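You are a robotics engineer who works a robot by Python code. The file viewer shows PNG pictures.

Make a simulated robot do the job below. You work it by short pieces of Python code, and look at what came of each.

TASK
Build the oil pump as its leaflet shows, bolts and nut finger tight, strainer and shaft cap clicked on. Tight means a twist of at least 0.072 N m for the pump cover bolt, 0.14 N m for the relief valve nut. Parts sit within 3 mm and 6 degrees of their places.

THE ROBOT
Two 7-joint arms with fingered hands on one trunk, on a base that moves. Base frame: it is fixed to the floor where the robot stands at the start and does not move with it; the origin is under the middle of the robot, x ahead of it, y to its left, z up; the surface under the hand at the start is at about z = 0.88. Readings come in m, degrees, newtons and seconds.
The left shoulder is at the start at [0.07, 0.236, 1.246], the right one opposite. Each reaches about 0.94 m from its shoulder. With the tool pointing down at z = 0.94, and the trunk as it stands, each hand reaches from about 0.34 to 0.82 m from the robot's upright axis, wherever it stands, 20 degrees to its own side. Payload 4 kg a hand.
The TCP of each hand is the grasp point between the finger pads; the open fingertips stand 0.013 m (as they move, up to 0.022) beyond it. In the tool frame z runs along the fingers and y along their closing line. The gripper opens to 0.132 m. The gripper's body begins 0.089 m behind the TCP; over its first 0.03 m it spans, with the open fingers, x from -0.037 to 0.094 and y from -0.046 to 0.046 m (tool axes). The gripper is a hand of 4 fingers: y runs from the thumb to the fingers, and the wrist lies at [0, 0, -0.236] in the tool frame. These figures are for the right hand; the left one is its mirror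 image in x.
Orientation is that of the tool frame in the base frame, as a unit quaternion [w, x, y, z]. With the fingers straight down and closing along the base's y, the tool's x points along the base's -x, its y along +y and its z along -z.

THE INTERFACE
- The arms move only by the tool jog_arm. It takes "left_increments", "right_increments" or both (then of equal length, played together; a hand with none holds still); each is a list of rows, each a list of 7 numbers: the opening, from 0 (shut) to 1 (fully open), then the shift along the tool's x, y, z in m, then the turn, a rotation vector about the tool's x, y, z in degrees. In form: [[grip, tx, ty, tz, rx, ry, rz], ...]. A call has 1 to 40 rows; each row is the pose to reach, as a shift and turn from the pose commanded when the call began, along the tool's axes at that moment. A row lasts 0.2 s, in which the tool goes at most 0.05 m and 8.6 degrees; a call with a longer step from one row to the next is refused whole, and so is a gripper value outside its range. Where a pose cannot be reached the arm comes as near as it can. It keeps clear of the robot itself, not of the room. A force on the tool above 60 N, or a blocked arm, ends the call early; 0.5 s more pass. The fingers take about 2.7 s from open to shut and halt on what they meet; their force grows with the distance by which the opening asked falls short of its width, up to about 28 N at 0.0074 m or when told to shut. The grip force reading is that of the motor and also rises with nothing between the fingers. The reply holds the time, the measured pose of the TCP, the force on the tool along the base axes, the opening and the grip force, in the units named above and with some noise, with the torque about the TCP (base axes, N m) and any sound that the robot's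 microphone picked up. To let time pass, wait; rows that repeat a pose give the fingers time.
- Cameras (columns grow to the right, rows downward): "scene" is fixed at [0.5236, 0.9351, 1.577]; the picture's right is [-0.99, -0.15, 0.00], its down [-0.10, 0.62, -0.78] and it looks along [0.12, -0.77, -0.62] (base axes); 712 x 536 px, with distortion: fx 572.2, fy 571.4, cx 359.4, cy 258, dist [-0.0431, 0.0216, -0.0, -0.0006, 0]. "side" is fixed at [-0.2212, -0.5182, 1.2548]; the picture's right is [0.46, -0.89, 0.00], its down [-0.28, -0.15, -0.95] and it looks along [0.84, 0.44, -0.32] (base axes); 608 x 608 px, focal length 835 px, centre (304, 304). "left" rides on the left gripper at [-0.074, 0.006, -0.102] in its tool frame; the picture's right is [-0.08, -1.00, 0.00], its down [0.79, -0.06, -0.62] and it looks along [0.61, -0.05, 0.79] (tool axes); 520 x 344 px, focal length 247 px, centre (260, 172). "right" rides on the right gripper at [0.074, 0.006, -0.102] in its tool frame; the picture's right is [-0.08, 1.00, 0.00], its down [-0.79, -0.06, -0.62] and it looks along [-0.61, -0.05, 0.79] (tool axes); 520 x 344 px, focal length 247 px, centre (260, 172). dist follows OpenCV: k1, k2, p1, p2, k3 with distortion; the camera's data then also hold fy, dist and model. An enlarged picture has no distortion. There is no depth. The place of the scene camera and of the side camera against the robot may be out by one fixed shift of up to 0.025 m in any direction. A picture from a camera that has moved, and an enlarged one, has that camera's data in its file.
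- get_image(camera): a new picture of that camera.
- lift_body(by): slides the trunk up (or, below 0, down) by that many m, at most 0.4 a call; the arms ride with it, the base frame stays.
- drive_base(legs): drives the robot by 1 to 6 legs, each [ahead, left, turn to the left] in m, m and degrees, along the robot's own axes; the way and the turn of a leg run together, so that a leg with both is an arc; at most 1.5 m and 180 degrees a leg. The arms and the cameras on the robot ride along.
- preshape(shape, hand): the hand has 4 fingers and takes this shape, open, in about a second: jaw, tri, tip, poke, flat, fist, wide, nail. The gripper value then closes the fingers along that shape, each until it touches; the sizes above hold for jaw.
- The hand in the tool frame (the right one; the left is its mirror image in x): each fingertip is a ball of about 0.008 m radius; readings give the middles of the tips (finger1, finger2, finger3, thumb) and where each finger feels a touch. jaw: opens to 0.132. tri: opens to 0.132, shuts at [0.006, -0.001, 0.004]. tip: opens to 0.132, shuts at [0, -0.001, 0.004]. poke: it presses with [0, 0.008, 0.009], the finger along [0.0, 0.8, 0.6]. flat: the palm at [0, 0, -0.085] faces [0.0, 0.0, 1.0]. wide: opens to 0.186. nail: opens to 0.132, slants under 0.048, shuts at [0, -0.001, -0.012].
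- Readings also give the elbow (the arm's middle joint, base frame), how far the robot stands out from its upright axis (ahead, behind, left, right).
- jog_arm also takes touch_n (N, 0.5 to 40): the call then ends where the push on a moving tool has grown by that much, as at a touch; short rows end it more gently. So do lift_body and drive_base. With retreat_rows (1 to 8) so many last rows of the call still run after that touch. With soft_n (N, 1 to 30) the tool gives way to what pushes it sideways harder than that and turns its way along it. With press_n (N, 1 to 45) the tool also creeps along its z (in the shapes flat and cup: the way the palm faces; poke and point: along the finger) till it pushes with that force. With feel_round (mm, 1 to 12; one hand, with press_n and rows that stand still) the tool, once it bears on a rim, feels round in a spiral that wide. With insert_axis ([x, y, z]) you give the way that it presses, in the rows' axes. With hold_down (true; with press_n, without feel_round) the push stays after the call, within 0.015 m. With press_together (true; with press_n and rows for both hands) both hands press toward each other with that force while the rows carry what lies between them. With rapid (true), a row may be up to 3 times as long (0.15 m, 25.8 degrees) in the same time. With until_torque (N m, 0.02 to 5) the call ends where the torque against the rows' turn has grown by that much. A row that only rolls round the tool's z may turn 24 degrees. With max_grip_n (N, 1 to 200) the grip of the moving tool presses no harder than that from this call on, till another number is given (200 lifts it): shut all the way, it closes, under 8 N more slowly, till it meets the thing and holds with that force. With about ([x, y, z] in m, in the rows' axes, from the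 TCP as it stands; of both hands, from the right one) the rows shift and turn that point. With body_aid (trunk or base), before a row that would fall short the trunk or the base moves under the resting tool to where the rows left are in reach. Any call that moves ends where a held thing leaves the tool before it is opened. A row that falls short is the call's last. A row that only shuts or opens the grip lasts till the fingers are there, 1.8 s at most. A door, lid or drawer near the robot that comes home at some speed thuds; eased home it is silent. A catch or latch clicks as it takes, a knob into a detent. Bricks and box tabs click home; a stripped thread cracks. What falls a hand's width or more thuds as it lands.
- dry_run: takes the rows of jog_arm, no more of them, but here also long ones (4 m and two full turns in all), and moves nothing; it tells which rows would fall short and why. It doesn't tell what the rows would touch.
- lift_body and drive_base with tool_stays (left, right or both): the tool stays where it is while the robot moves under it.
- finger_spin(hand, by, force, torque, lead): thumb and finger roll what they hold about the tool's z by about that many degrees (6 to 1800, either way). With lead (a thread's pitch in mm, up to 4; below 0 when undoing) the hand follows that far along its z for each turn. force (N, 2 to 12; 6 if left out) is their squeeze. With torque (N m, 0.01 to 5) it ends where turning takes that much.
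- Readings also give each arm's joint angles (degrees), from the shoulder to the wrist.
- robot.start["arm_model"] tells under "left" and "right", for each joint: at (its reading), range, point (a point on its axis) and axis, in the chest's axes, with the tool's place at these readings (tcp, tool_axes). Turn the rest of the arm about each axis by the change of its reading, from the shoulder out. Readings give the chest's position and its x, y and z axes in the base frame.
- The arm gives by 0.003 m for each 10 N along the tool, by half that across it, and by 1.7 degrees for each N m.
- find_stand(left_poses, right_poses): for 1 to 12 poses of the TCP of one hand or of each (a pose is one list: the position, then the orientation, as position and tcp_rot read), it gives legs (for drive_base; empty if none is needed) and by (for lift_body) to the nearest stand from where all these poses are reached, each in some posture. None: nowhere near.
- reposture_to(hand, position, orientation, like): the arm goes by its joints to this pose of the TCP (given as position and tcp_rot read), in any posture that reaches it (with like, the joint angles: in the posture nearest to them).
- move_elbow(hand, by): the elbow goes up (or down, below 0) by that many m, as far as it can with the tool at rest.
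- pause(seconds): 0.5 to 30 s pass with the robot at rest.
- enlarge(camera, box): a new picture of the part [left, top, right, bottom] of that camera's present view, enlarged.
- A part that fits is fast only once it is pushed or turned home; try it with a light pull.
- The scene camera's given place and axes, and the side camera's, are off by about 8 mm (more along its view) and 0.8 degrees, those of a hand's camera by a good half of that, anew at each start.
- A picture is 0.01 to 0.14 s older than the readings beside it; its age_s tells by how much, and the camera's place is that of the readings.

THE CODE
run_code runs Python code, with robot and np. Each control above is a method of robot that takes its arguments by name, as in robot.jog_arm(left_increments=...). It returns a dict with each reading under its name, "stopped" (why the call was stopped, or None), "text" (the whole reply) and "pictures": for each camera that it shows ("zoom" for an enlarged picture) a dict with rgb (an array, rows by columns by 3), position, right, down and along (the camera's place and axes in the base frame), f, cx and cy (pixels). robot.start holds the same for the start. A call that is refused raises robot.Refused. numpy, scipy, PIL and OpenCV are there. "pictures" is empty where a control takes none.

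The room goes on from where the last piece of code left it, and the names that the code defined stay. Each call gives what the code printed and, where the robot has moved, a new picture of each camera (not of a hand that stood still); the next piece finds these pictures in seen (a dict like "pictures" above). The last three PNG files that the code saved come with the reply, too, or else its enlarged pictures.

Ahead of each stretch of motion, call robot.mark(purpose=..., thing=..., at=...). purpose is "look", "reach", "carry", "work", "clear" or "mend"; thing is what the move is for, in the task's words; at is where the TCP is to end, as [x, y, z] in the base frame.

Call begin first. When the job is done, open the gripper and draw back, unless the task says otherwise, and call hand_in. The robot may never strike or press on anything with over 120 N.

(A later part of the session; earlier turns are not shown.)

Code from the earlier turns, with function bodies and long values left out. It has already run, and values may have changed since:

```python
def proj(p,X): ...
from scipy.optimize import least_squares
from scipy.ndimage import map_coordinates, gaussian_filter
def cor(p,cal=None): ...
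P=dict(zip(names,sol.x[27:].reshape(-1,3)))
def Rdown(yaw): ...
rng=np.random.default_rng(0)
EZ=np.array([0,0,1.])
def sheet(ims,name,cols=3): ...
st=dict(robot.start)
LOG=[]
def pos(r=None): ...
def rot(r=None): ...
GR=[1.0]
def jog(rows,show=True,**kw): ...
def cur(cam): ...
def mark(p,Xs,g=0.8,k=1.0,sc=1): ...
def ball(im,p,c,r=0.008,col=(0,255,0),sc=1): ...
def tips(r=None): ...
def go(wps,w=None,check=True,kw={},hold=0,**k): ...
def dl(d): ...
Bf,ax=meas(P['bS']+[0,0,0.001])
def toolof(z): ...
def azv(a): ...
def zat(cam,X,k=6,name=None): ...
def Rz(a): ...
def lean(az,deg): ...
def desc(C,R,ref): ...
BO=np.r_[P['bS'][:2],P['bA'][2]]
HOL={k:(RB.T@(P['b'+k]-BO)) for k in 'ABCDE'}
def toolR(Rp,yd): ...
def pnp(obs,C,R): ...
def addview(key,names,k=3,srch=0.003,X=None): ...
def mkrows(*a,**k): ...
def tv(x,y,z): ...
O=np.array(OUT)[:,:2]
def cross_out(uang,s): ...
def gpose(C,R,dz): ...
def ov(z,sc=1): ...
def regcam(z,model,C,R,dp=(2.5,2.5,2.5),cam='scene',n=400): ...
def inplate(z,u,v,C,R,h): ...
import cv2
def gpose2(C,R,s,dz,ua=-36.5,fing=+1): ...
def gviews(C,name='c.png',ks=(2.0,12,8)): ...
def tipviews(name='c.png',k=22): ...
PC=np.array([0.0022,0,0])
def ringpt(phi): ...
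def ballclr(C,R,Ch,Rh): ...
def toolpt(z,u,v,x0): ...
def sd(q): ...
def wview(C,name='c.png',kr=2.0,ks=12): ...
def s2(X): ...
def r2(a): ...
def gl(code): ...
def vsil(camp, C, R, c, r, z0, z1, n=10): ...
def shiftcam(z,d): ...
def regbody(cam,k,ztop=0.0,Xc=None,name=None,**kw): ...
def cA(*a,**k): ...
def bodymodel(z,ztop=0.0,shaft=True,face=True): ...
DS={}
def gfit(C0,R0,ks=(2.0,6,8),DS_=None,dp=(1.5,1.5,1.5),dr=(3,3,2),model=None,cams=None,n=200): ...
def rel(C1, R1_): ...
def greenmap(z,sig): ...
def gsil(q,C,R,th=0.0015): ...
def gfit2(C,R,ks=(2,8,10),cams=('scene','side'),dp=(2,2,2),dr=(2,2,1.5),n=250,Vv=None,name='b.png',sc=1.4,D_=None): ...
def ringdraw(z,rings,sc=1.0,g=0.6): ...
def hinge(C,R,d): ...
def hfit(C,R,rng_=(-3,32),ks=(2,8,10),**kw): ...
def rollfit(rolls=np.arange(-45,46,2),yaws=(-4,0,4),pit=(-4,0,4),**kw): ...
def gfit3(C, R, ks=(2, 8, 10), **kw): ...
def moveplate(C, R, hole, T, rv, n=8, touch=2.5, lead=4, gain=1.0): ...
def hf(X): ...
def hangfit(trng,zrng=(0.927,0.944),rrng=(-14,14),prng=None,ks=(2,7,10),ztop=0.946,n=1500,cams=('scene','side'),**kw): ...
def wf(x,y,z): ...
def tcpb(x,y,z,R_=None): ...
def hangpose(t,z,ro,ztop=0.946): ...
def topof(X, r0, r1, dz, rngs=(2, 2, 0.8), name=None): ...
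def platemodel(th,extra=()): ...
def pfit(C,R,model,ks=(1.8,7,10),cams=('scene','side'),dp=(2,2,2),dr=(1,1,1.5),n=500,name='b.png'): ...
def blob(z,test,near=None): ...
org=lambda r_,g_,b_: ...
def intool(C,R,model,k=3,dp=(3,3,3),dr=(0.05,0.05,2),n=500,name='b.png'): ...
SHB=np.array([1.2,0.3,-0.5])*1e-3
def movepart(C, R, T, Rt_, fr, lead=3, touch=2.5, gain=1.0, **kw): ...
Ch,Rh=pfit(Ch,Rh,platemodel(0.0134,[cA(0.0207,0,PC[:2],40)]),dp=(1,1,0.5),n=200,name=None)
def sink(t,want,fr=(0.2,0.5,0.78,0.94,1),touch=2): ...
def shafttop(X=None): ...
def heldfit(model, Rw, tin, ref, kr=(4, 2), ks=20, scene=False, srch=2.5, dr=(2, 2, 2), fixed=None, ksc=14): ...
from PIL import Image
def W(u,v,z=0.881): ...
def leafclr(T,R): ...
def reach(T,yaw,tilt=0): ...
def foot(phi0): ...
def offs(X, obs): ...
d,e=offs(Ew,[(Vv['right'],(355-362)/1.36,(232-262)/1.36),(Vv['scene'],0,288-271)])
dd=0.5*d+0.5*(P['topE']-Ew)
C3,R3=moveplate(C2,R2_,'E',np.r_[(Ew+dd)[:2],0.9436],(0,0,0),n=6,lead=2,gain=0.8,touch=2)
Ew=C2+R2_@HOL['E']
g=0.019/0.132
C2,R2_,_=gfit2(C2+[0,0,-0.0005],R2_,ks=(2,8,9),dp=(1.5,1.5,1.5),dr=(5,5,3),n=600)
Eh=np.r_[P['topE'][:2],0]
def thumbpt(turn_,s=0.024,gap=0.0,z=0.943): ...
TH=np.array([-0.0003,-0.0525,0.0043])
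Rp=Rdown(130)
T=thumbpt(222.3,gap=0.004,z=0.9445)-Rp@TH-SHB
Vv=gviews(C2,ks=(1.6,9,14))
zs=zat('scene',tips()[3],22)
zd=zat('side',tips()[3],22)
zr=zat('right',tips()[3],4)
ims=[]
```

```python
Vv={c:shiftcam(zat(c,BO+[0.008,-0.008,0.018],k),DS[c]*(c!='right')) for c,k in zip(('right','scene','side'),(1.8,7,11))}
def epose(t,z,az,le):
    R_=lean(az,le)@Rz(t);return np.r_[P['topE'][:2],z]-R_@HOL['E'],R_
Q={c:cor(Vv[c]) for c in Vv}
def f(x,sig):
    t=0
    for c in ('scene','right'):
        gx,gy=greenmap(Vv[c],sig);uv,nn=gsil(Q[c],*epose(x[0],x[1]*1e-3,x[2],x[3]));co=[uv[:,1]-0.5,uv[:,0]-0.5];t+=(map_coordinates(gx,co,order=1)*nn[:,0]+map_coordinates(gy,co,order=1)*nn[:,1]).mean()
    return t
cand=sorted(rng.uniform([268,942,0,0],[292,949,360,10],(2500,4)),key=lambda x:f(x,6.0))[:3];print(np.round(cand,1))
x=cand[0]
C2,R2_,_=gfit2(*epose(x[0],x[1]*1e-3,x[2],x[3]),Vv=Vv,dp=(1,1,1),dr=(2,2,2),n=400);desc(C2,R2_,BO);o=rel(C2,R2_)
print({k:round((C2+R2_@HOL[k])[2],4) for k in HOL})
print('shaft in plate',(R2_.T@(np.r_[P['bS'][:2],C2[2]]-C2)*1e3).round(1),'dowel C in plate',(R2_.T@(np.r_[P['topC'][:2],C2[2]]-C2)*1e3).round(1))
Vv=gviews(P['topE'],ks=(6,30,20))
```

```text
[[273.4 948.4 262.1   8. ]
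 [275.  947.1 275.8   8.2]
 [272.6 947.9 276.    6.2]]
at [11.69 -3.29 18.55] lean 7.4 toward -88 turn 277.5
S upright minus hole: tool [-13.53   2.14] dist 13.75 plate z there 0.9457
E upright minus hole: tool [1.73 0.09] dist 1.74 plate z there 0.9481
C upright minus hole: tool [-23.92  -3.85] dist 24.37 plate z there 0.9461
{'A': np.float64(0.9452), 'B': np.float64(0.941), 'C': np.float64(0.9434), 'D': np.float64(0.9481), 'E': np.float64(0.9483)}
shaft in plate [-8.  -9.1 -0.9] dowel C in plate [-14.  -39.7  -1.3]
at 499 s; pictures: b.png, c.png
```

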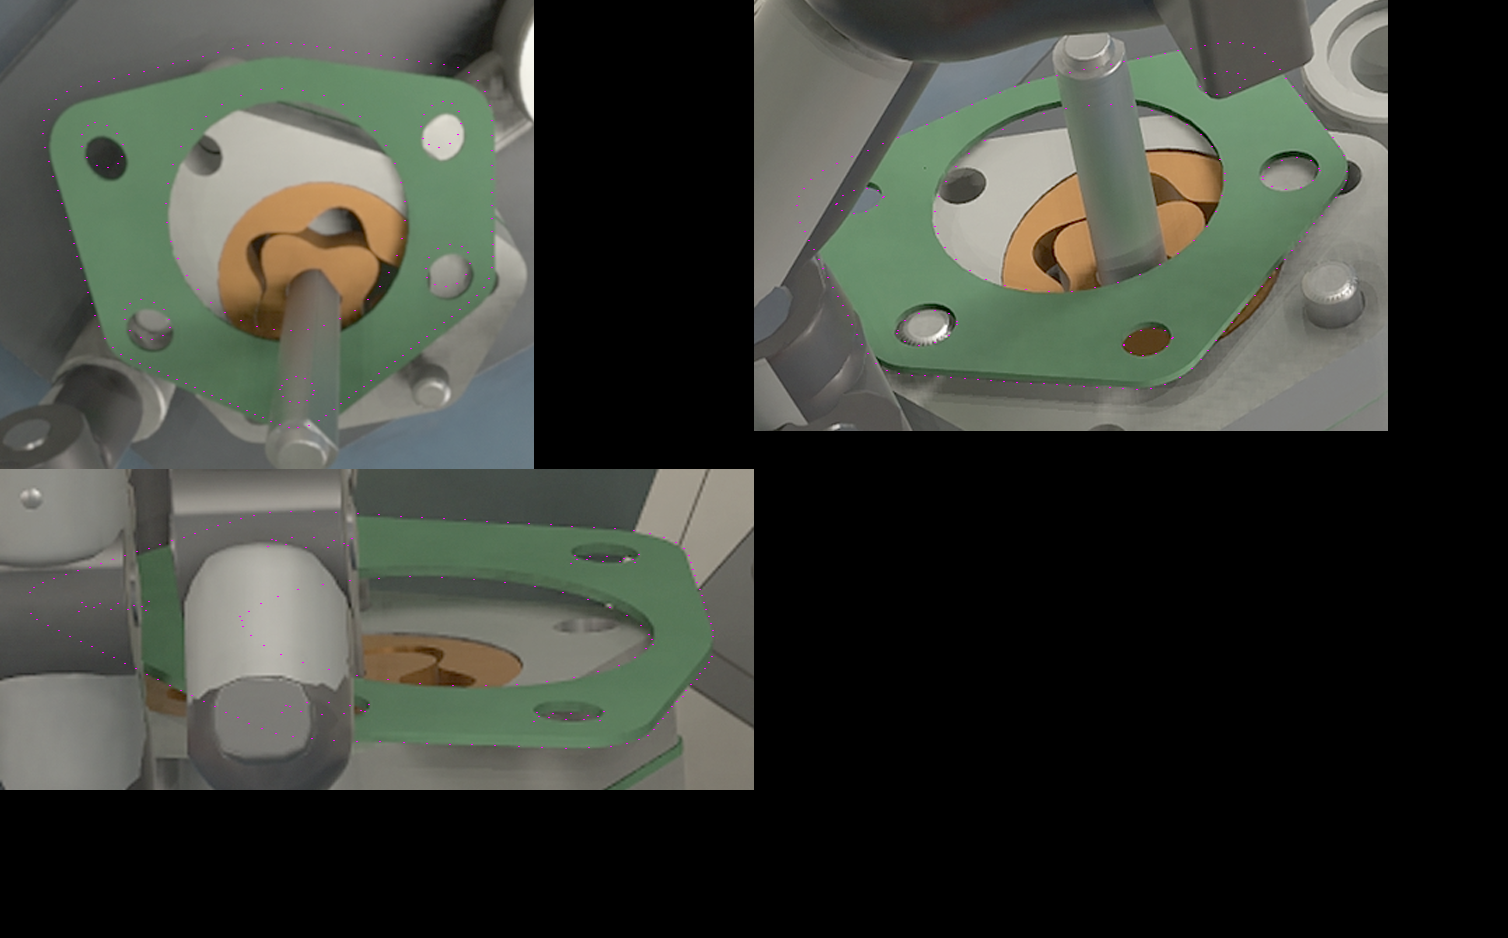

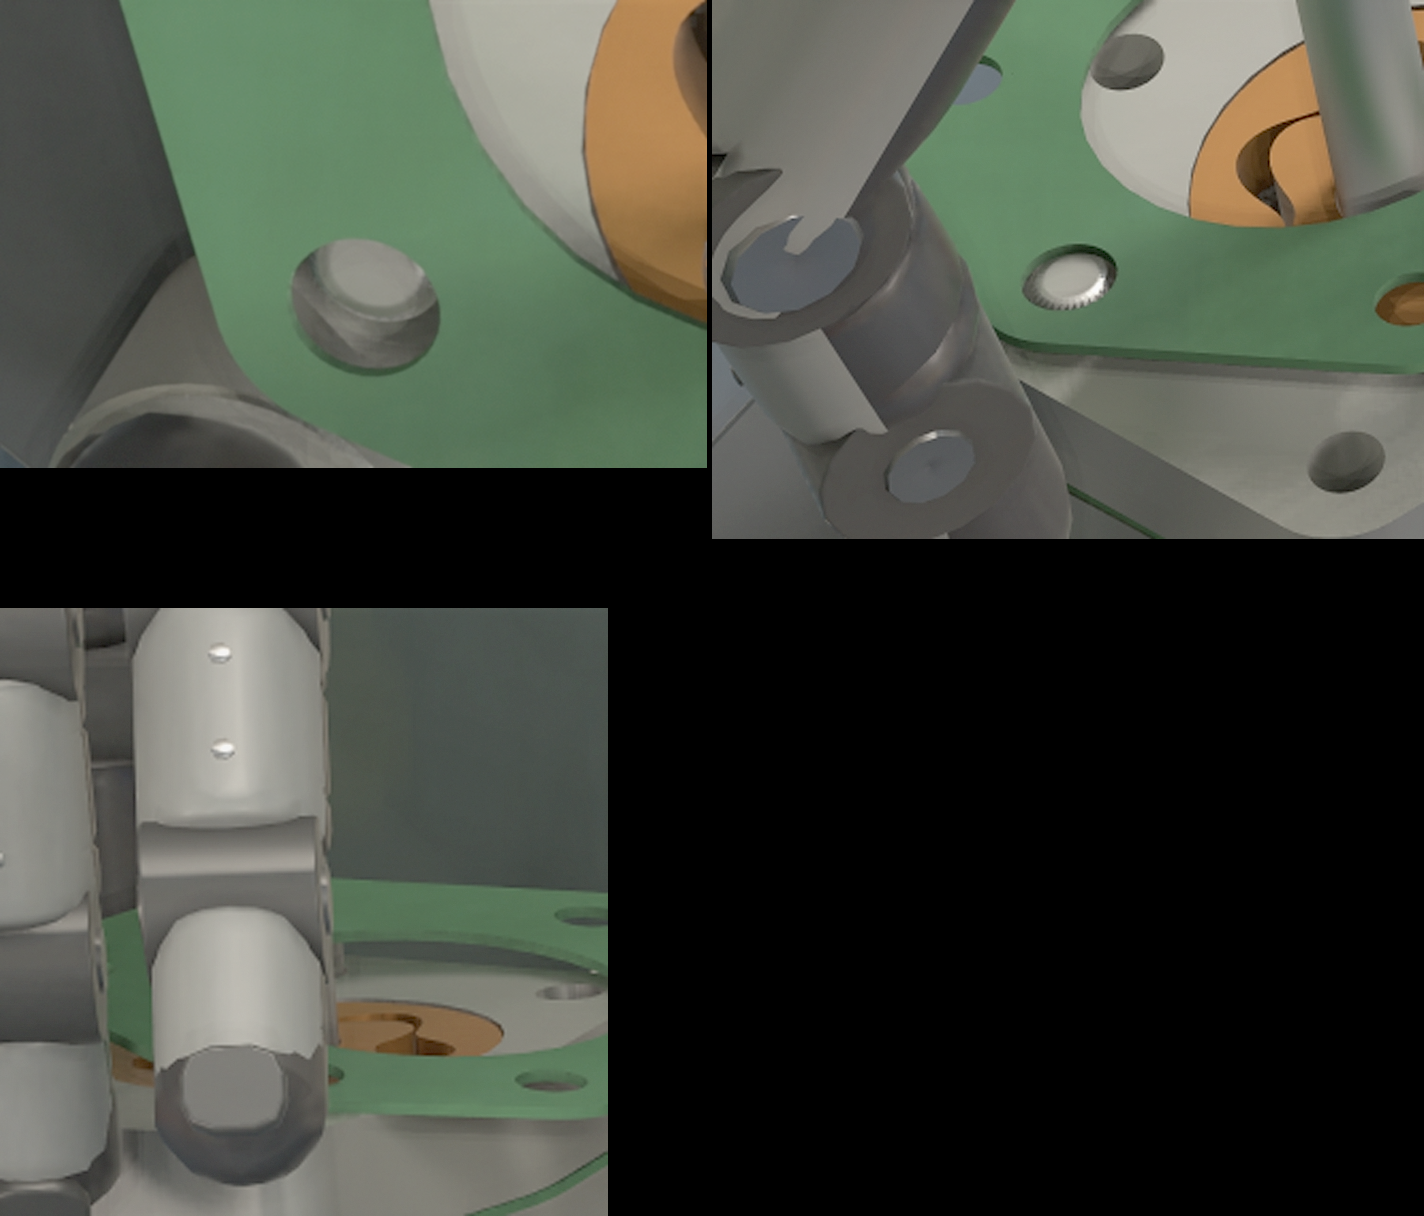

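```python
Ew=C2+R2_@HOL['E']
d,e=offs(Ew,[(Vv['right'],(371-365)/1.36,(277-306)/1.36),(Vv['scene'],1073-1070,279-277)]);print('dowel minus hole',d*1e3,e,(P['topE']-Ew)*1e3)
tp=tips();ims=[]
for X,r_ in ((tp[3],0.0088),(tp[1],0.0076)):
    for cam,k in (('scene',22),('side',22),('right',4)):
        z=zat(cam,X,k);im=mark(z,[],0.5);ball(im,z,X+SHB*(cam!='right'),r_);ims.append(im)
sheet(ims,'a.png',3)
```

```text
dowel minus hole [ 0.4108 -0.9782 -1.5418] [ 0.7767  0.0959 -0.9326 -0.0313] [ 0.9556 -1.7819 -1.4816]
at 499 s; pictures: none, as the robot has not moved
```

View /tmp/s1.png

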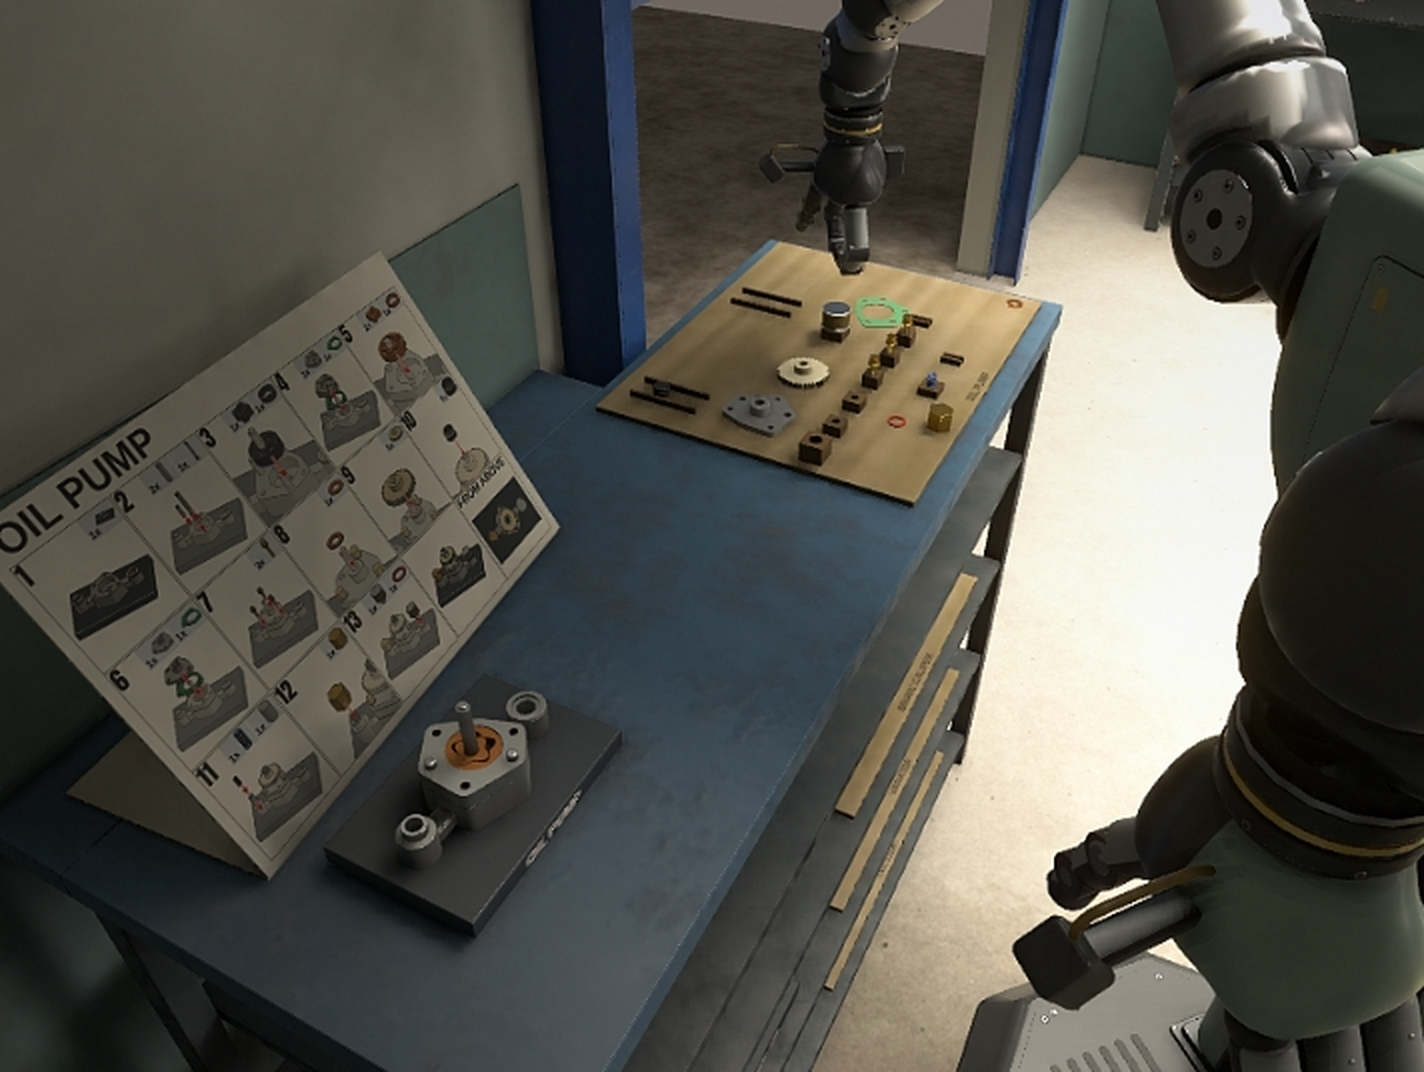

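```python
print(pos(),st['time_s'],st['right_grip_width'])
sheet(ims,'tips1.png',3)
```

```text
[0.7686 0.4642 0.9484] 498.5 0.0838
at 499 s; pictures: none, as the robot has not moved
```

```python
import os;print(os.getcwd())
sheet([cv2.resize(i,None,fx=0.7,fy=0.7,interpolation=cv2.INTER_AREA) for i in ims],'/tmp/tips2.png',3)
```

```text
/workdir/runs/start0
at 499 s; pictures: tips2.png
```

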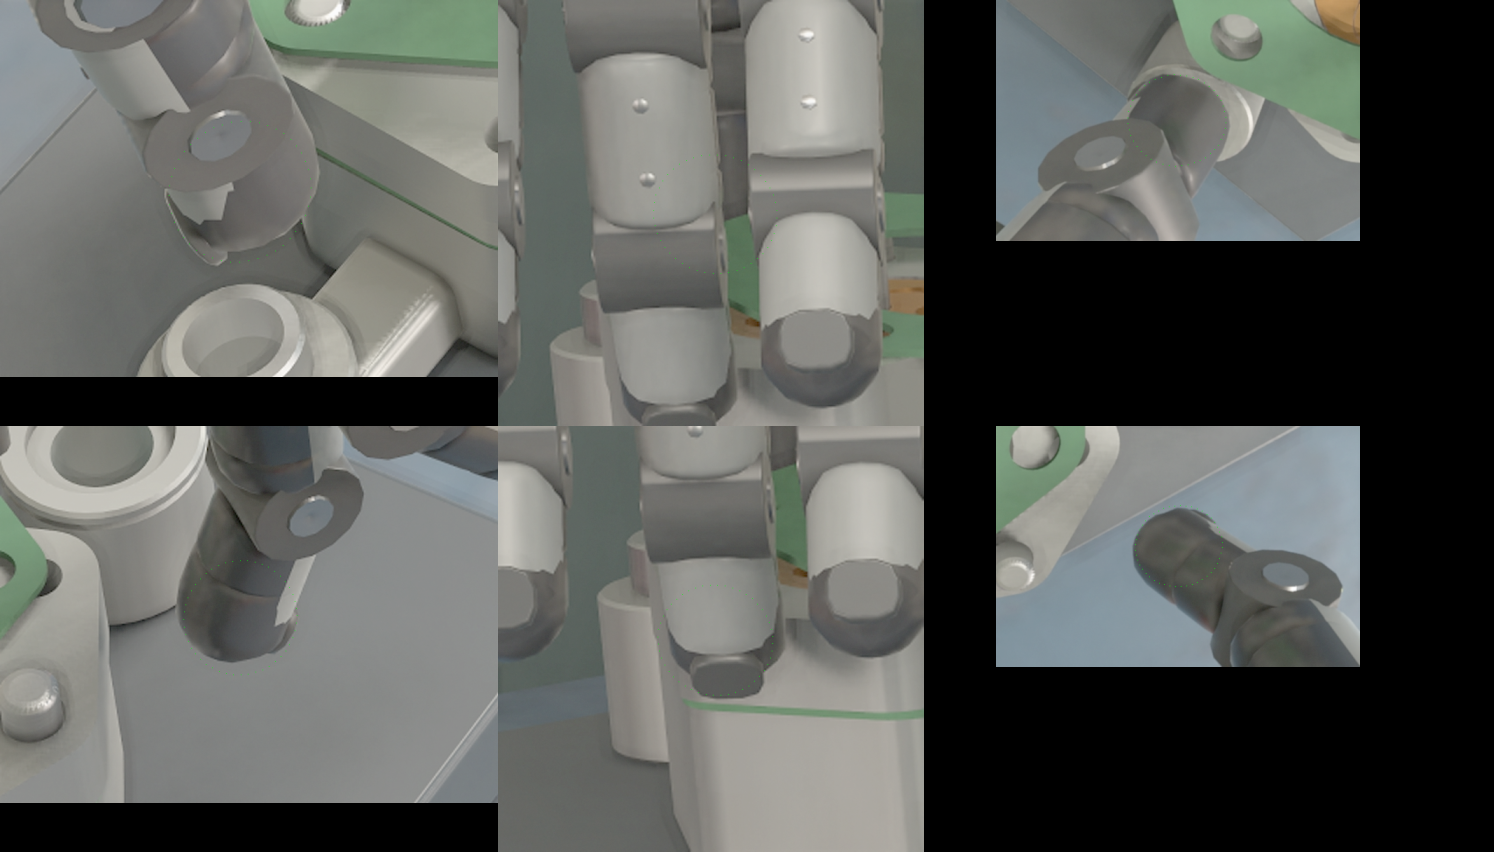

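```python
TH=np.array([0.0001,-0.0521,0.0042])
def thumbw(): return pos()+rot()@TH+SHB
Eho=P['topE']-0.5*(d+(P['topE']-Ew));u=azv(184.6);n=azv(94.9)
S0=np.r_[(Eho+0.003*u+(0.007+0.0084+0.002)*n)[:2],0.9512];S1=S0+0.0045*azv(288)+[0,0,-0.001]
t0=thumbw();print(hf(t0),hf(S0),hf(S1))
robot.mark(purpose='mend',thing='second gasket',at=[float(v) for v in pos()+S1-t0])
pts=[t0+(S0-t0)*np.array([f,f,min(1,f*1.3)]) for f in (0.2,0.5,0.78,0.93,1)]+[S0+(S1-S0)*f for f in np.linspace(0.15,1,7)]
r=jog([[GR[0]]+dl(p-t0)+[0,0,0] for p in pts],touch_n=2.5)
print(hf(thumbw()),st.get('right_touch'))
Vv=gviews(P['topE'],ks=(3,14,16))
```

```text
[ -8.6 -20.1 943.9] [ -2.9  -9.1 951.2] [  1.3  -7.5 950.2]
t 501.3 p [0.7638 0.4472 0.9556] yaw 129.9 tilt [-0.06  0.41] F [1.2, 0.2, -1.1] w 0.0839 gf 0.1 | stop: None
    ["right joints allow a turn about the tool's z of: [220.0, -140.0]"]
[  1.8  -5.7 951.1] None
at 501 s; pictures: scene, right, side, c.png
```

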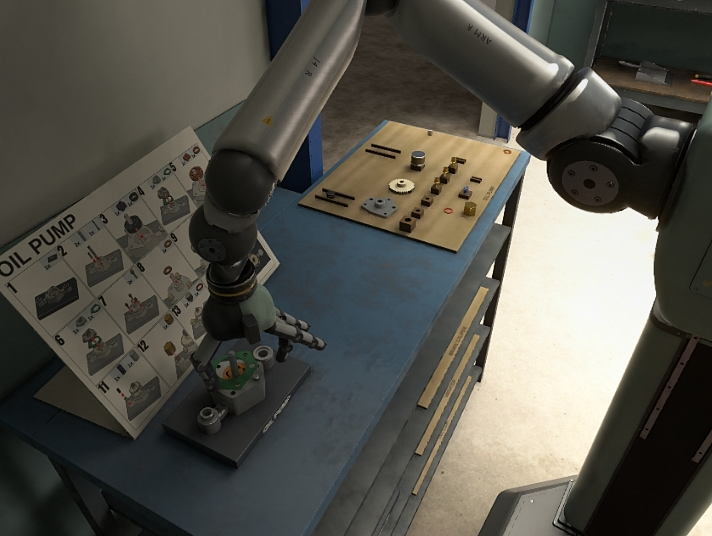

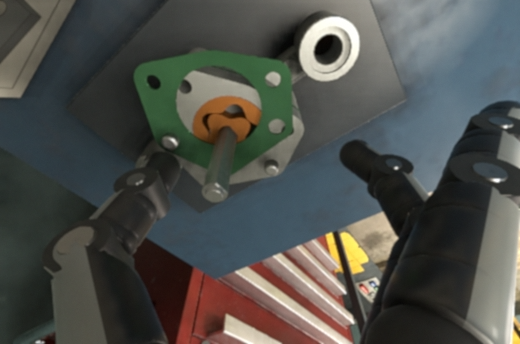

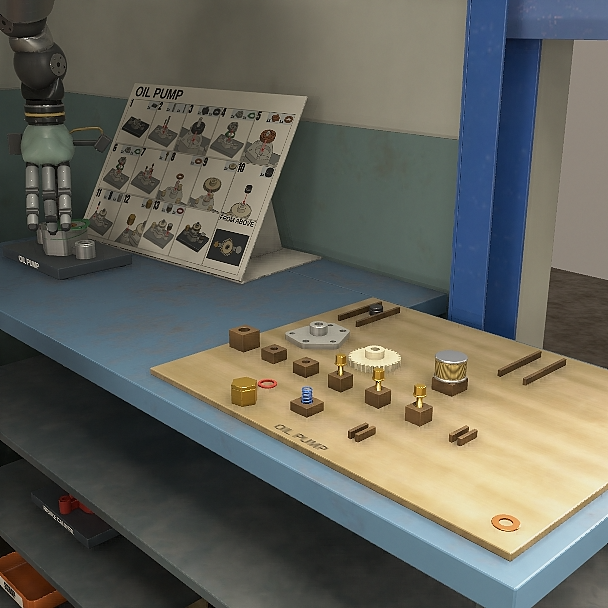

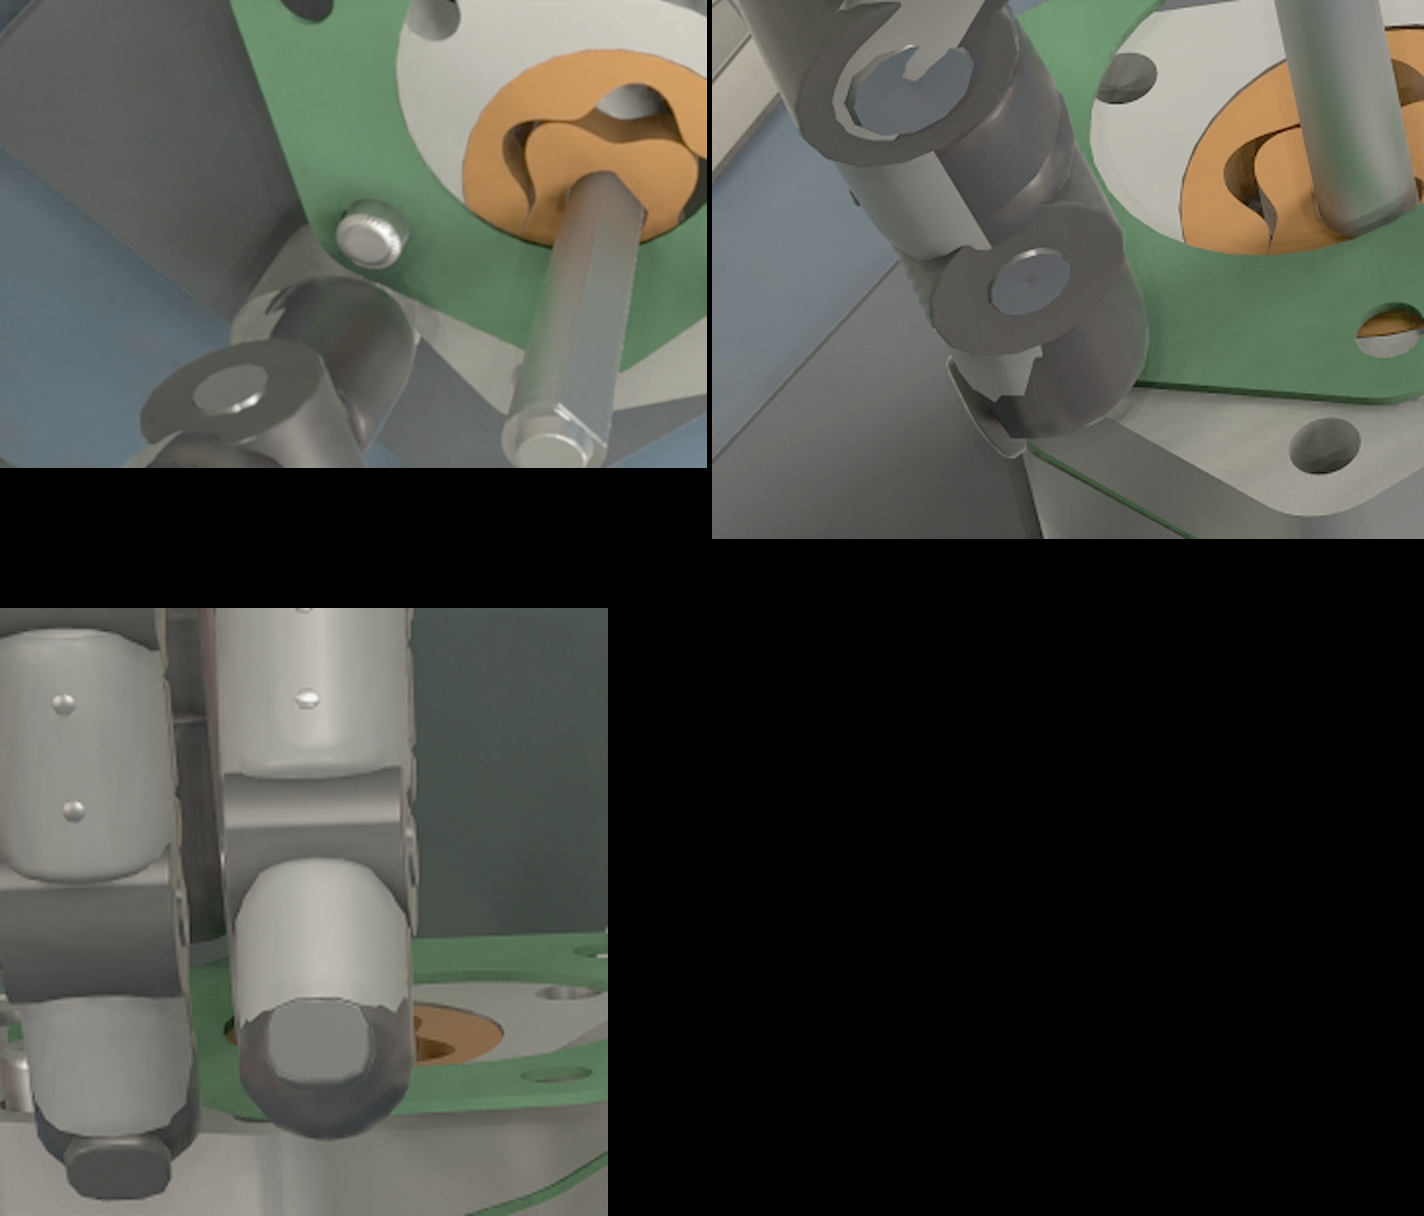

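```python
Ci,Ri=epose(276,0.9422,0,0)
C2,R2_,_=gfit2(Ci,Ri,ks=(1.8,7,11),dp=(1.5,1.5,0.8),dr=(1.5,1.5,3),n=500);desc(C2,R2_,BO);o=rel(C2,R2_)
print({k:round((C2+R2_@HOL[k])[2],4) for k in HOL})
print('shaft in plate',(R2_.T@(np.r_[P['bS'][:2],C2[2]]-C2)*1e3).round(1),'dowel C in plate',(R2_.T@(np.r_[P['topC'][:2],C2[2]]-C2)*1e3).round(1))
import matplotlib;matplotlib.use('Agg');import matplotlib.pyplot as plt
fig,ax=plt.subplots(figsize=(8,8));O3=np.c_[O,np.zeros(len(O))]
def outl(C,R,col):
    X=(C+O3@R.T-BO)*1e3;ax.plot(np.r_[X[:,0],X[0,0]],np.r_[X[:,1],X[0,1]],col)
    t=np.linspace(0,6.3,40)
    for c,r_ in [(PC,0.021)]+[(HOL[k],0.0044 if k in 'CE' else 0.0034) for k in HOL]:
        X=(C+(c+np.c_[r_*np.cos(t),r_*np.sin(t),0*t])@R.T-BO)*1e3;ax.plot(X[:,0],X[:,1],col,lw=0.6)
outl(Ch,Rh,'k');outl(C2,R2_,'g');Eho=C2+R2_@HOL['E'];outl(Eho-Rz(263)@HOL['E'],Rz(263),'c')
for k in ('topE','topC','topS','bRel','bStr'): X=(P[k]-BO)*1e3;ax.plot(X[0],X[1],'ro');ax.text(X[0],X[1],k)
ax.set_aspect('equal');ax.grid();fig.savefig('/tmp/pl.png',dpi=100);plt.close(fig)
```

```text
at [12.28 -4.45 15.68] lean 0.2 toward 17 turn 276.3
S upright minus hole: tool [-14.63   1.42] dist 14.70 plate z there 0.9419
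E upright minus hole: tool [ 0.24 -0.18] dist 0.30 plate z there 0.9418
C upright minus hole: tool [-24.48  -4.38] dist 24.87 plate z there 0.9421
{'A': np.float64(0.9418), 'B': np.float64(0.942), 'C': np.float64(0.942), 'D': np.float64(0.942), 'E': np.float64(0.9418)}
shaft in plate [-9.2 -9.3 -0. ] dowel C in plate [-14.5 -40.   -0.1]
Traceback (most recent call last):
  File "code273", line 5, in <module>
    import matplotlib;matplotlib.use('Agg');import matplotlib.pyplot as plt
    ^^^^^^^^^^^^^^^^^
ModuleNotFoundError: No module named 'matplotlib'
at 501 s; pictures: b.png
```

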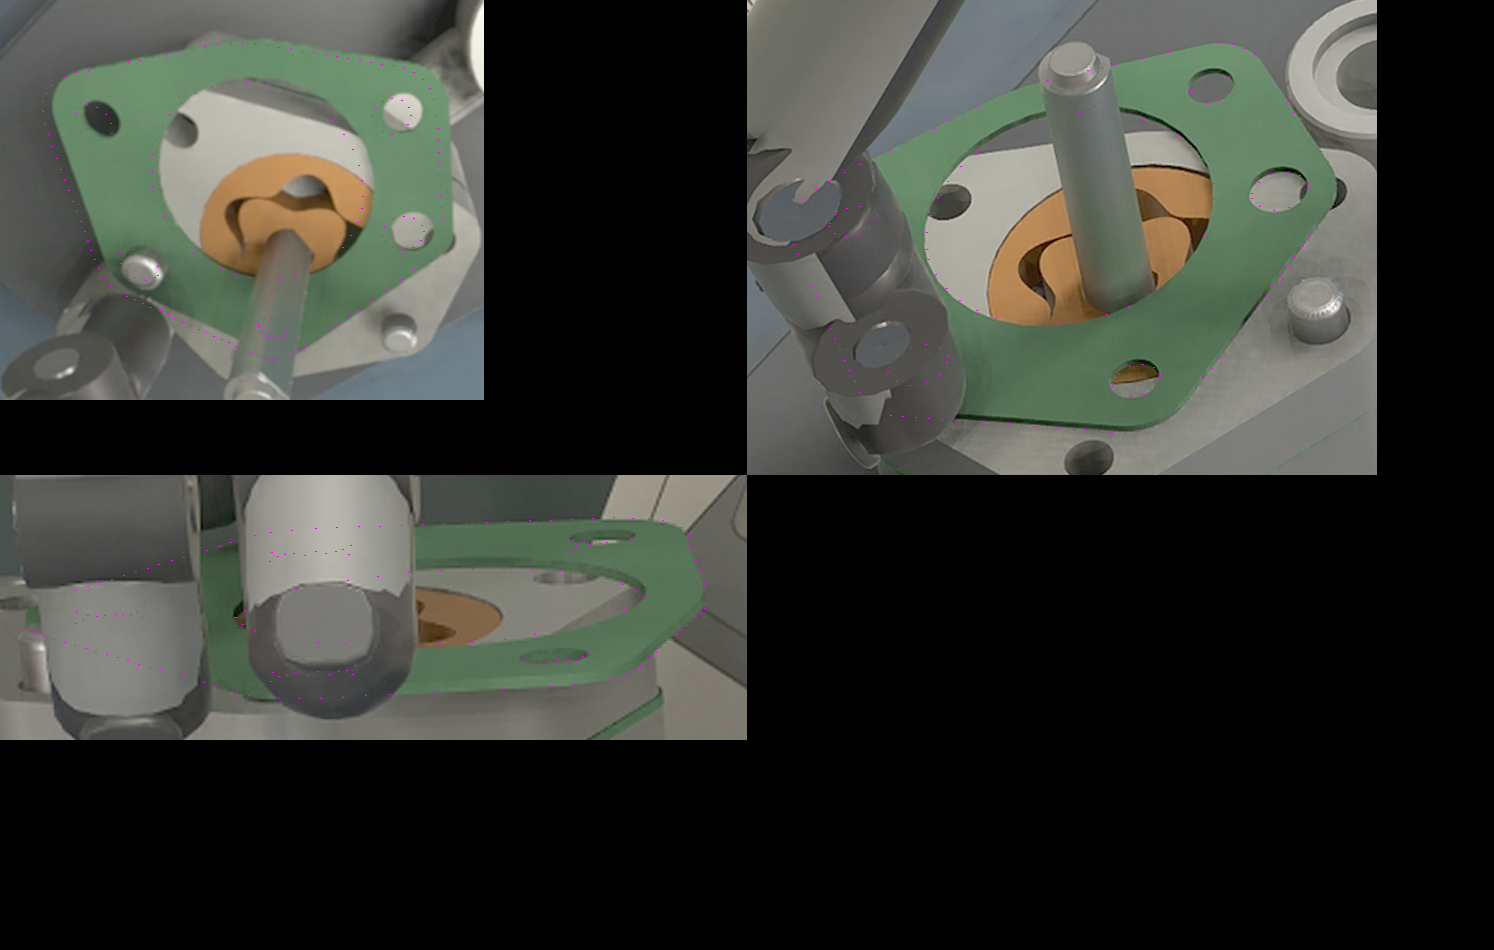

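```python
O3=np.c_[O,np.zeros(len(O))]
def planview(items,pts=(),name='/tmp/pl.png',s=7.0,N=900):
    im=np.full((N,N,3),255,np.uint8);px=lambda X:np.round(np.c_[N/2+(X[:,0]-BO[0])*1e3*s,N/2-(X[:,1]-BO[1])*1e3*s]).astype(np.int32)
    for i in range(-6,7):
        cv2.line(im,(int(N/2+i*10*s),0),(int(N/2+i*10*s),N),(225,225,225));cv2.line(im,(0,int(N/2+i*10*s)),(N,int(N/2+i*10*s)),(225,225,225))
    t=np.linspace(0,6.3,40);cc=np.c_[np.cos(t),np.sin(t),0*t]
    for C,R,col in items:
        cv2.polylines(im,[px(C+O3@R.T)],True,col,2)
        for c,r_ in [(PC,0.021)]+[(HOL[k],0.0044 if k in 'CE' else 0.0034) for k in HOL]: cv2.polylines(im,[px(C+(c+r_*cc)@R.T)],True,col,1)
    for X,r_,lab in pts:
        cv2.polylines(im,[px(X+r_*cc)],True,(255,0,0),2);cv2.putText(im,lab,tuple(int(v) for v in px(np.array([X]))[0]),0,0.5,(255,0,0))
    Image.fromarray(im).save(name)
Eho=C2+R2_@HOL['E']
planview([(Ch,Rh,(0,0,0)),(C2,R2_,(0,160,0)),(Eho-Rz(262)@HOL['E'],Rz(262),(0,170,220))],[(P['topE'],0.004,'E'),(P['topC'],0.004,'C'),(P['topS'],0.005,'S'),(P['bRel'],0.0085,'rel'),(P['bStr'],0.016,'str'),(thumbw(),0.0088,'th')])
```

```text
at 501 s; pictures: pl.png
```

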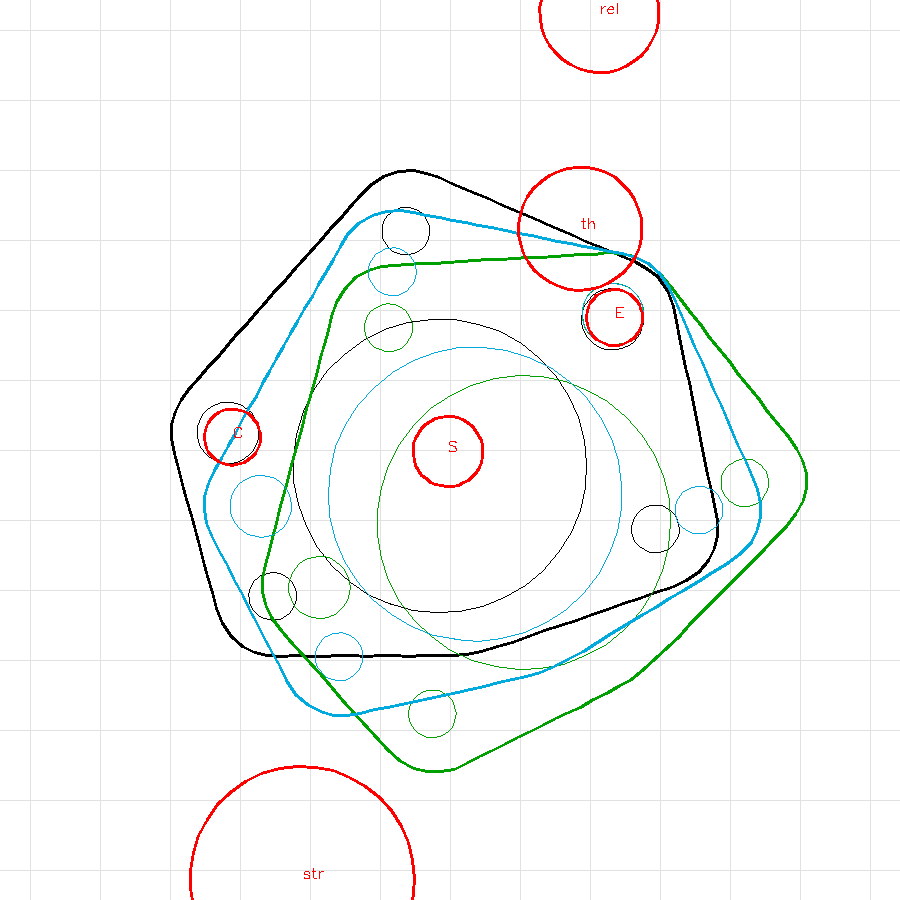

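```python
def outpt(C,R,az):
    # point of the outline that sticks out farthest toward az
    X=C+O3@R.T;return X[np.argmax(X@azv(az))]
EAn=azv(121.8+249.9);EA0=outpt(Ch,Rh,121.8+249.9);print('EA normal check',[round(float((outpt(Ch,Rh,11.7+e)-EA0)@EAn*1e3),2) for e in (-3,0,3)])
Apt=HOL['A']+0.009*azv(110.0);print('outline check',np.min(np.linalg.norm(O3-Apt,axis=1))*1e3)
Eho=C2+R2_@HOL['E'];Eho[2]=0.942
def seesaw(turn_,th,beta=40,gap=0.0):
    K=Eho+Rz(turn_)@(Apt-HOL['E']);ov=(K-EA0)@EAn;K=K-EZ*max(ov,0)*np.tan(np.radians(th));nn=azv(turn_+110.0)
    return K+(0.0088+gap)*(nn*np.sin(np.radians(beta))+EZ*np.cos(np.radians(beta))),ov,K
for t_ in (276.3,270,266.5,263,260,256,250): s_=seesaw(t_,10);print(t_,((s_[0]-BO)*1e3).round(1),round(s_[1]*1e3,1))
t0=thumbw();S0=seesaw(276.3,0)[0]+[0,0,0.003];T=pos()+S0-t0;print(leafclr(T,rot()))
robot.mark(purpose='mend',thing='second gasket',at=[float(v) for v in T])
r=go([pos()+[0.002,0.002,0.012],np.r_[T[:2],pos()[2]+0.012],T],acc=0.004,vmax=0.012,rnd=0.009)
print(((thumbw()-S0)*1e3).round(1))
def thumbviews(name='/tmp/c.png',ks=(20,16,4)):
    X=thumbw();ims=[]
    for cam,k in zip(('scene','side','right'),ks):
        z=zat(cam,X-[0.004,0.003,0.004],k);im=mark(z,[],0.5);Xc=X-SHB*(cam=='right');q=cor(z);u_,v_=proj(q,Xc);rr=q['f']*0.0088/((Xc-q['position'])@q['along'])
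        for a_ in np.linspace(0,6.28,40): cv2.circle(im,(int(u_+rr*np.cos(a_)),int(v_+rr*np.sin(a_))),1,(255,0,255),-1)
        ims.append(im)
    Hh=max(i.shape[0] for i in ims);Image.fromarray(np.hstack([np.pad(i,((0,Hh-i.shape[0]),(0,0),(0,0))) for i in ims])).save(name)
thumbviews()
```

```text
EA normal check [-0.12, 0.0, -0.06]
outline check 0.8644434591400028
276.3 [55.2  1.9 20.1] 13.6
270 [53.1 -1.5 20.6] 10.7
266.5 [51.7 -3.3 20.9] 9.0
263 [50.3 -5.  21.2] 7.2
260 [49.  -6.4 21.5] 5.6
256 [47.1 -8.1 21.9] 3.5
250 [ 44.1 -10.5  22.5] 0.1
0.026374682974053536
t 503.3 p [0.8034 0.4224 0.9557] yaw 129.9 tilt [-0.06  0.41] F [-0.4, -0.1, -0.4] w 0.0839 gf 0.2 | stop: None
    ["right joints allow a turn about the tool's z of: [230.0, -140.0]"]
[ 3.   5.  -0.5]
at 503 s; pictures: scene, right, side, c.png
```

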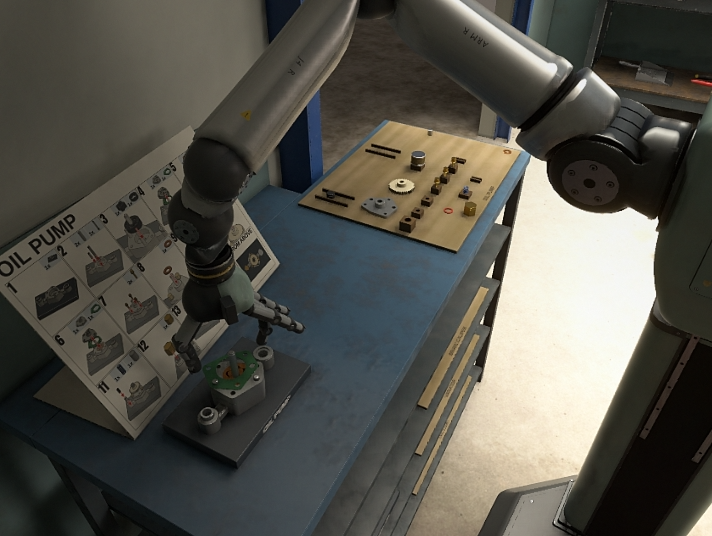

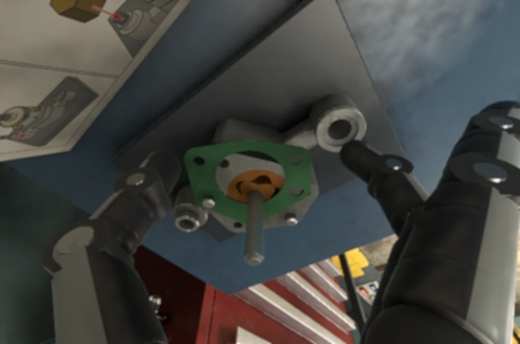

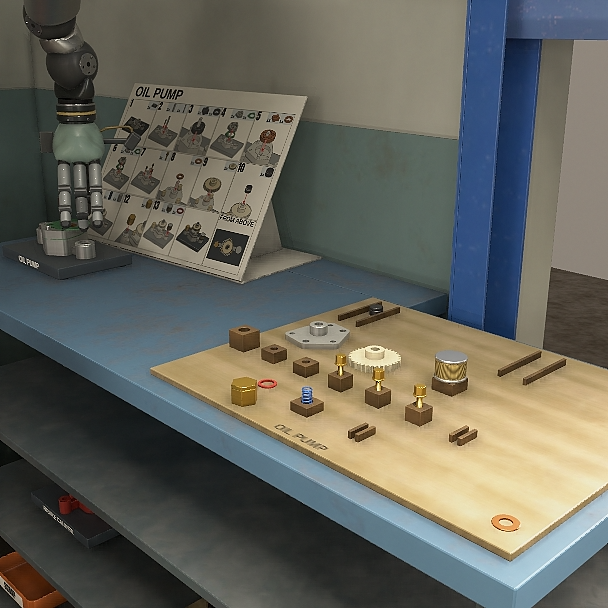

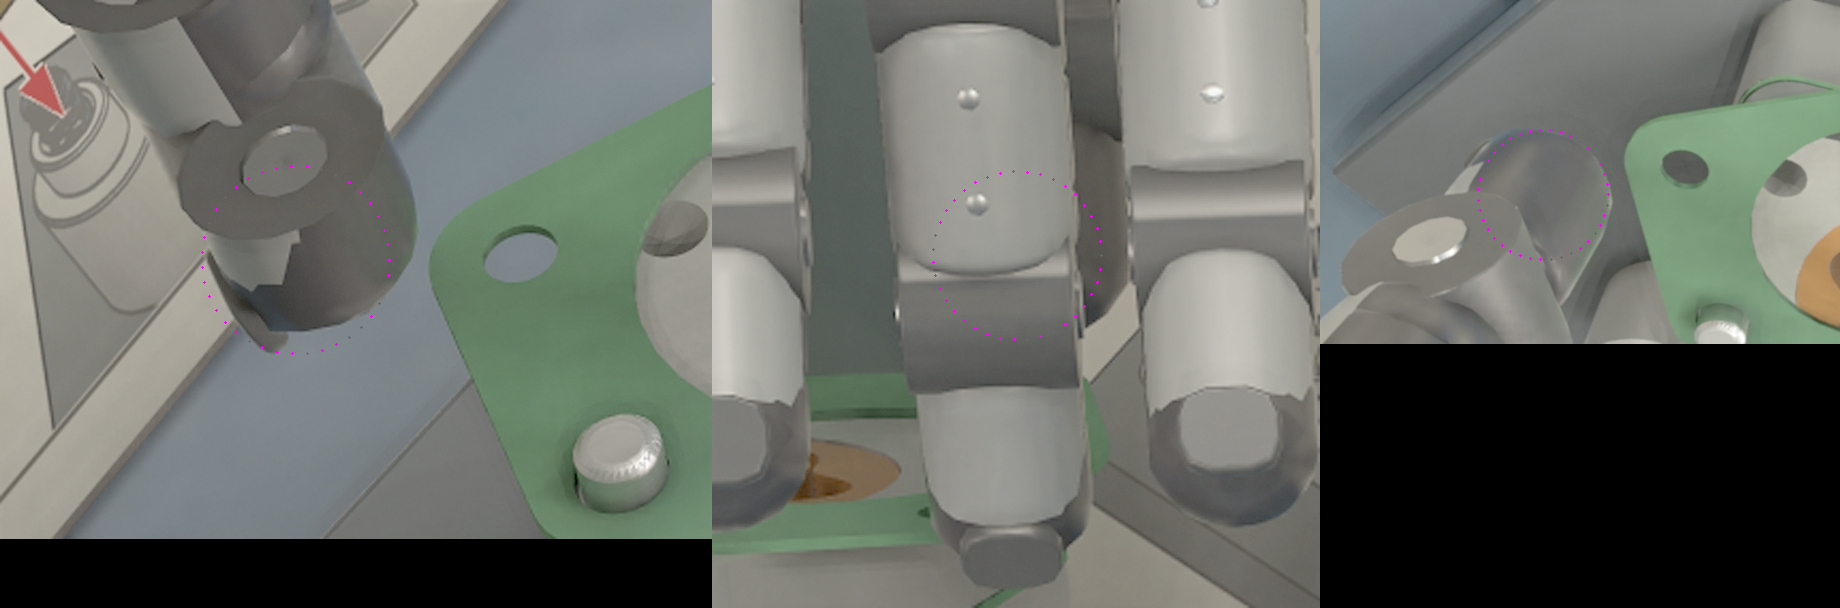

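```python
def handshift(C,R,k=1.8,dz=1.0):
    Vv={'right':zat('right',C,k)}
    C1,R1_,_=gfit2(C-SHB,R,Vv=Vv,cams=('right',),dp=(4,4,dz),dr=(0.02,0.02,0.02),n=400);return C-C1
for i in range(2): print((handshift(C2,R2_)*1e3).round(1))
X=thumbw();zs=zat('scene',X-[0.004,0.003,0.004],20);zd=zat('side',X-[0.004,0.003,0.004],16)
d,e=offs(X,[(zs,7,-22),(zd,26,0)]);print('fixed cams shift',((d+SHB)*1e3).round(1),e)
print([np.round(np.array(r['right_position'])*1e3,1) for r in LOG[-3:]])
print([np.round(np.array(toolof(cur('right'))[0])*1e3,1) for i in range(6)])
```

```text
[ 0.3 -2.8 -1.5]
[ 0.4 -2.8 -1.5]
fixed cams shift [ 1.7 -2.5 -0.5] [-1.1249 -1.8171 -1.6214  1.7266]
[array([768.6, 464.2, 948.4]), array([763.8, 447.2, 955.6]), array([803.4, 422.4, 955.7])]
[array([802.4, 421.2, 955.8]), array([802.4, 421.2, 955.8]), array([802.4, 421.2, 955.8]), array([802.4, 421.2, 955.8]), array([802.4, 421.2, 955.8]), array([802.4, 421.2, 955.8])]
at 503 s; pictures: b.png
```

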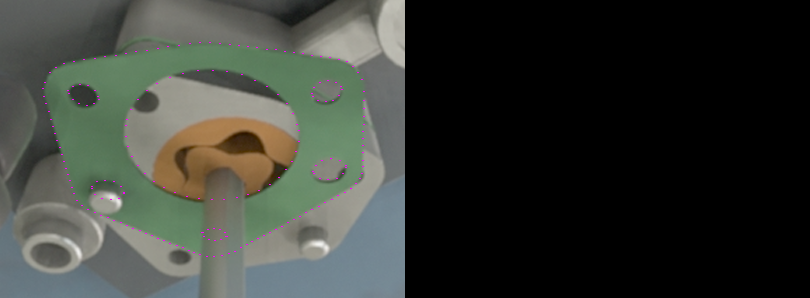

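```python
tw=S0+np.array([3.0,2.1,-0.7])*1e-3
A1=seesaw(276.3,0)[0]+[0,0,0.0012];A2=seesaw(275,6.5)[0]
pts=[tw+(A1-tw)*f for f in (0.35,0.75,1)]+[A1+(A2-A1)*f for f in (0.2,0.4,0.6,0.8,1)]
r=jog([[GR[0]]+dl(p-tw)+[0,0,0] for p in pts],touch_n=2)
tw=A2.copy()
def sawfit(t_,th_rng=(0,16),t_rng=6):
    Vv={c:shiftcam(zat(c,BO+[0.006,-0.004,0.018],k),DS[c]*(c!='right')) for c,k in zip(('right','scene','side'),(1.8,7,11))};Q={c:cor(Vv[c]) for c in Vv}
    piv=np.r_[EA0[:2],0.9405]
    def ps(t,th):
        Rr=lean(11.7,th);C_=Eho-Rz(t)@HOL['E'];return piv+Rr@(C_-piv),Rr@Rz(t)
    def f(x):
        s=0
        for c in ('scene','side'):
            gx,gy=greenmap(Vv[c],4.0);uv,nn=gsil(Q[c],*ps(*x));co=[uv[:,1]-0.5,uv[:,0]-0.5];s+=(map_coordinates(gx,co,order=1)*nn[:,0]+map_coordinates(gy,co,order=1)*nn[:,1]).mean()
        return s
    x=min(((t,th) for t in np.arange(t_-t_rng,t_+t_rng,0.7) for th in np.arange(*th_rng,0.8)),key=f);print('coarse',np.round(x,1))
    C_,R_,_=gfit2(*ps(*x),Vv=Vv,dp=(0.8,0.8,0.8),dr=(1.5,1.5,1),n=150);desc(C_,R_,BO);rel(C_,R_);print({k:round((C_+R_@HOL[k])[2],4) for k in HOL});return C_,R_
C2,R2_=sawfit(275)
thumbviews()
```

```text
t 505.3 p [0.7985 0.4168 0.9519] yaw 129.9 tilt [-0.06  0.41] F [0.9, -0.3, 0.1] w 0.0839 gf 0.1 | stop: None
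    ["right joints allow a turn about the tool's z of: [230.0, -140.0]"]
coarse [274.6   0. ]
at [11.25 -4.93 15.57] lean 0.2 toward 4 turn 274.8
S upright minus hole: tool [-13.97   0.42] dist 13.98 plate z there 0.9418
E upright minus hole: tool [ 0.12 -0.81] dist 0.82 plate z there 0.9417
C upright minus hole: tool [-23.08  -5.07] dist 23.63 plate z there 0.9420
{'A': np.float64(0.9417), 'B': np.float64(0.9419), 'C': np.float64(0.9419), 'D': np.float64(0.9419), 'E': np.float64(0.9417)}
at 505 s; pictures: scene, right, side, b.png, c.png
```

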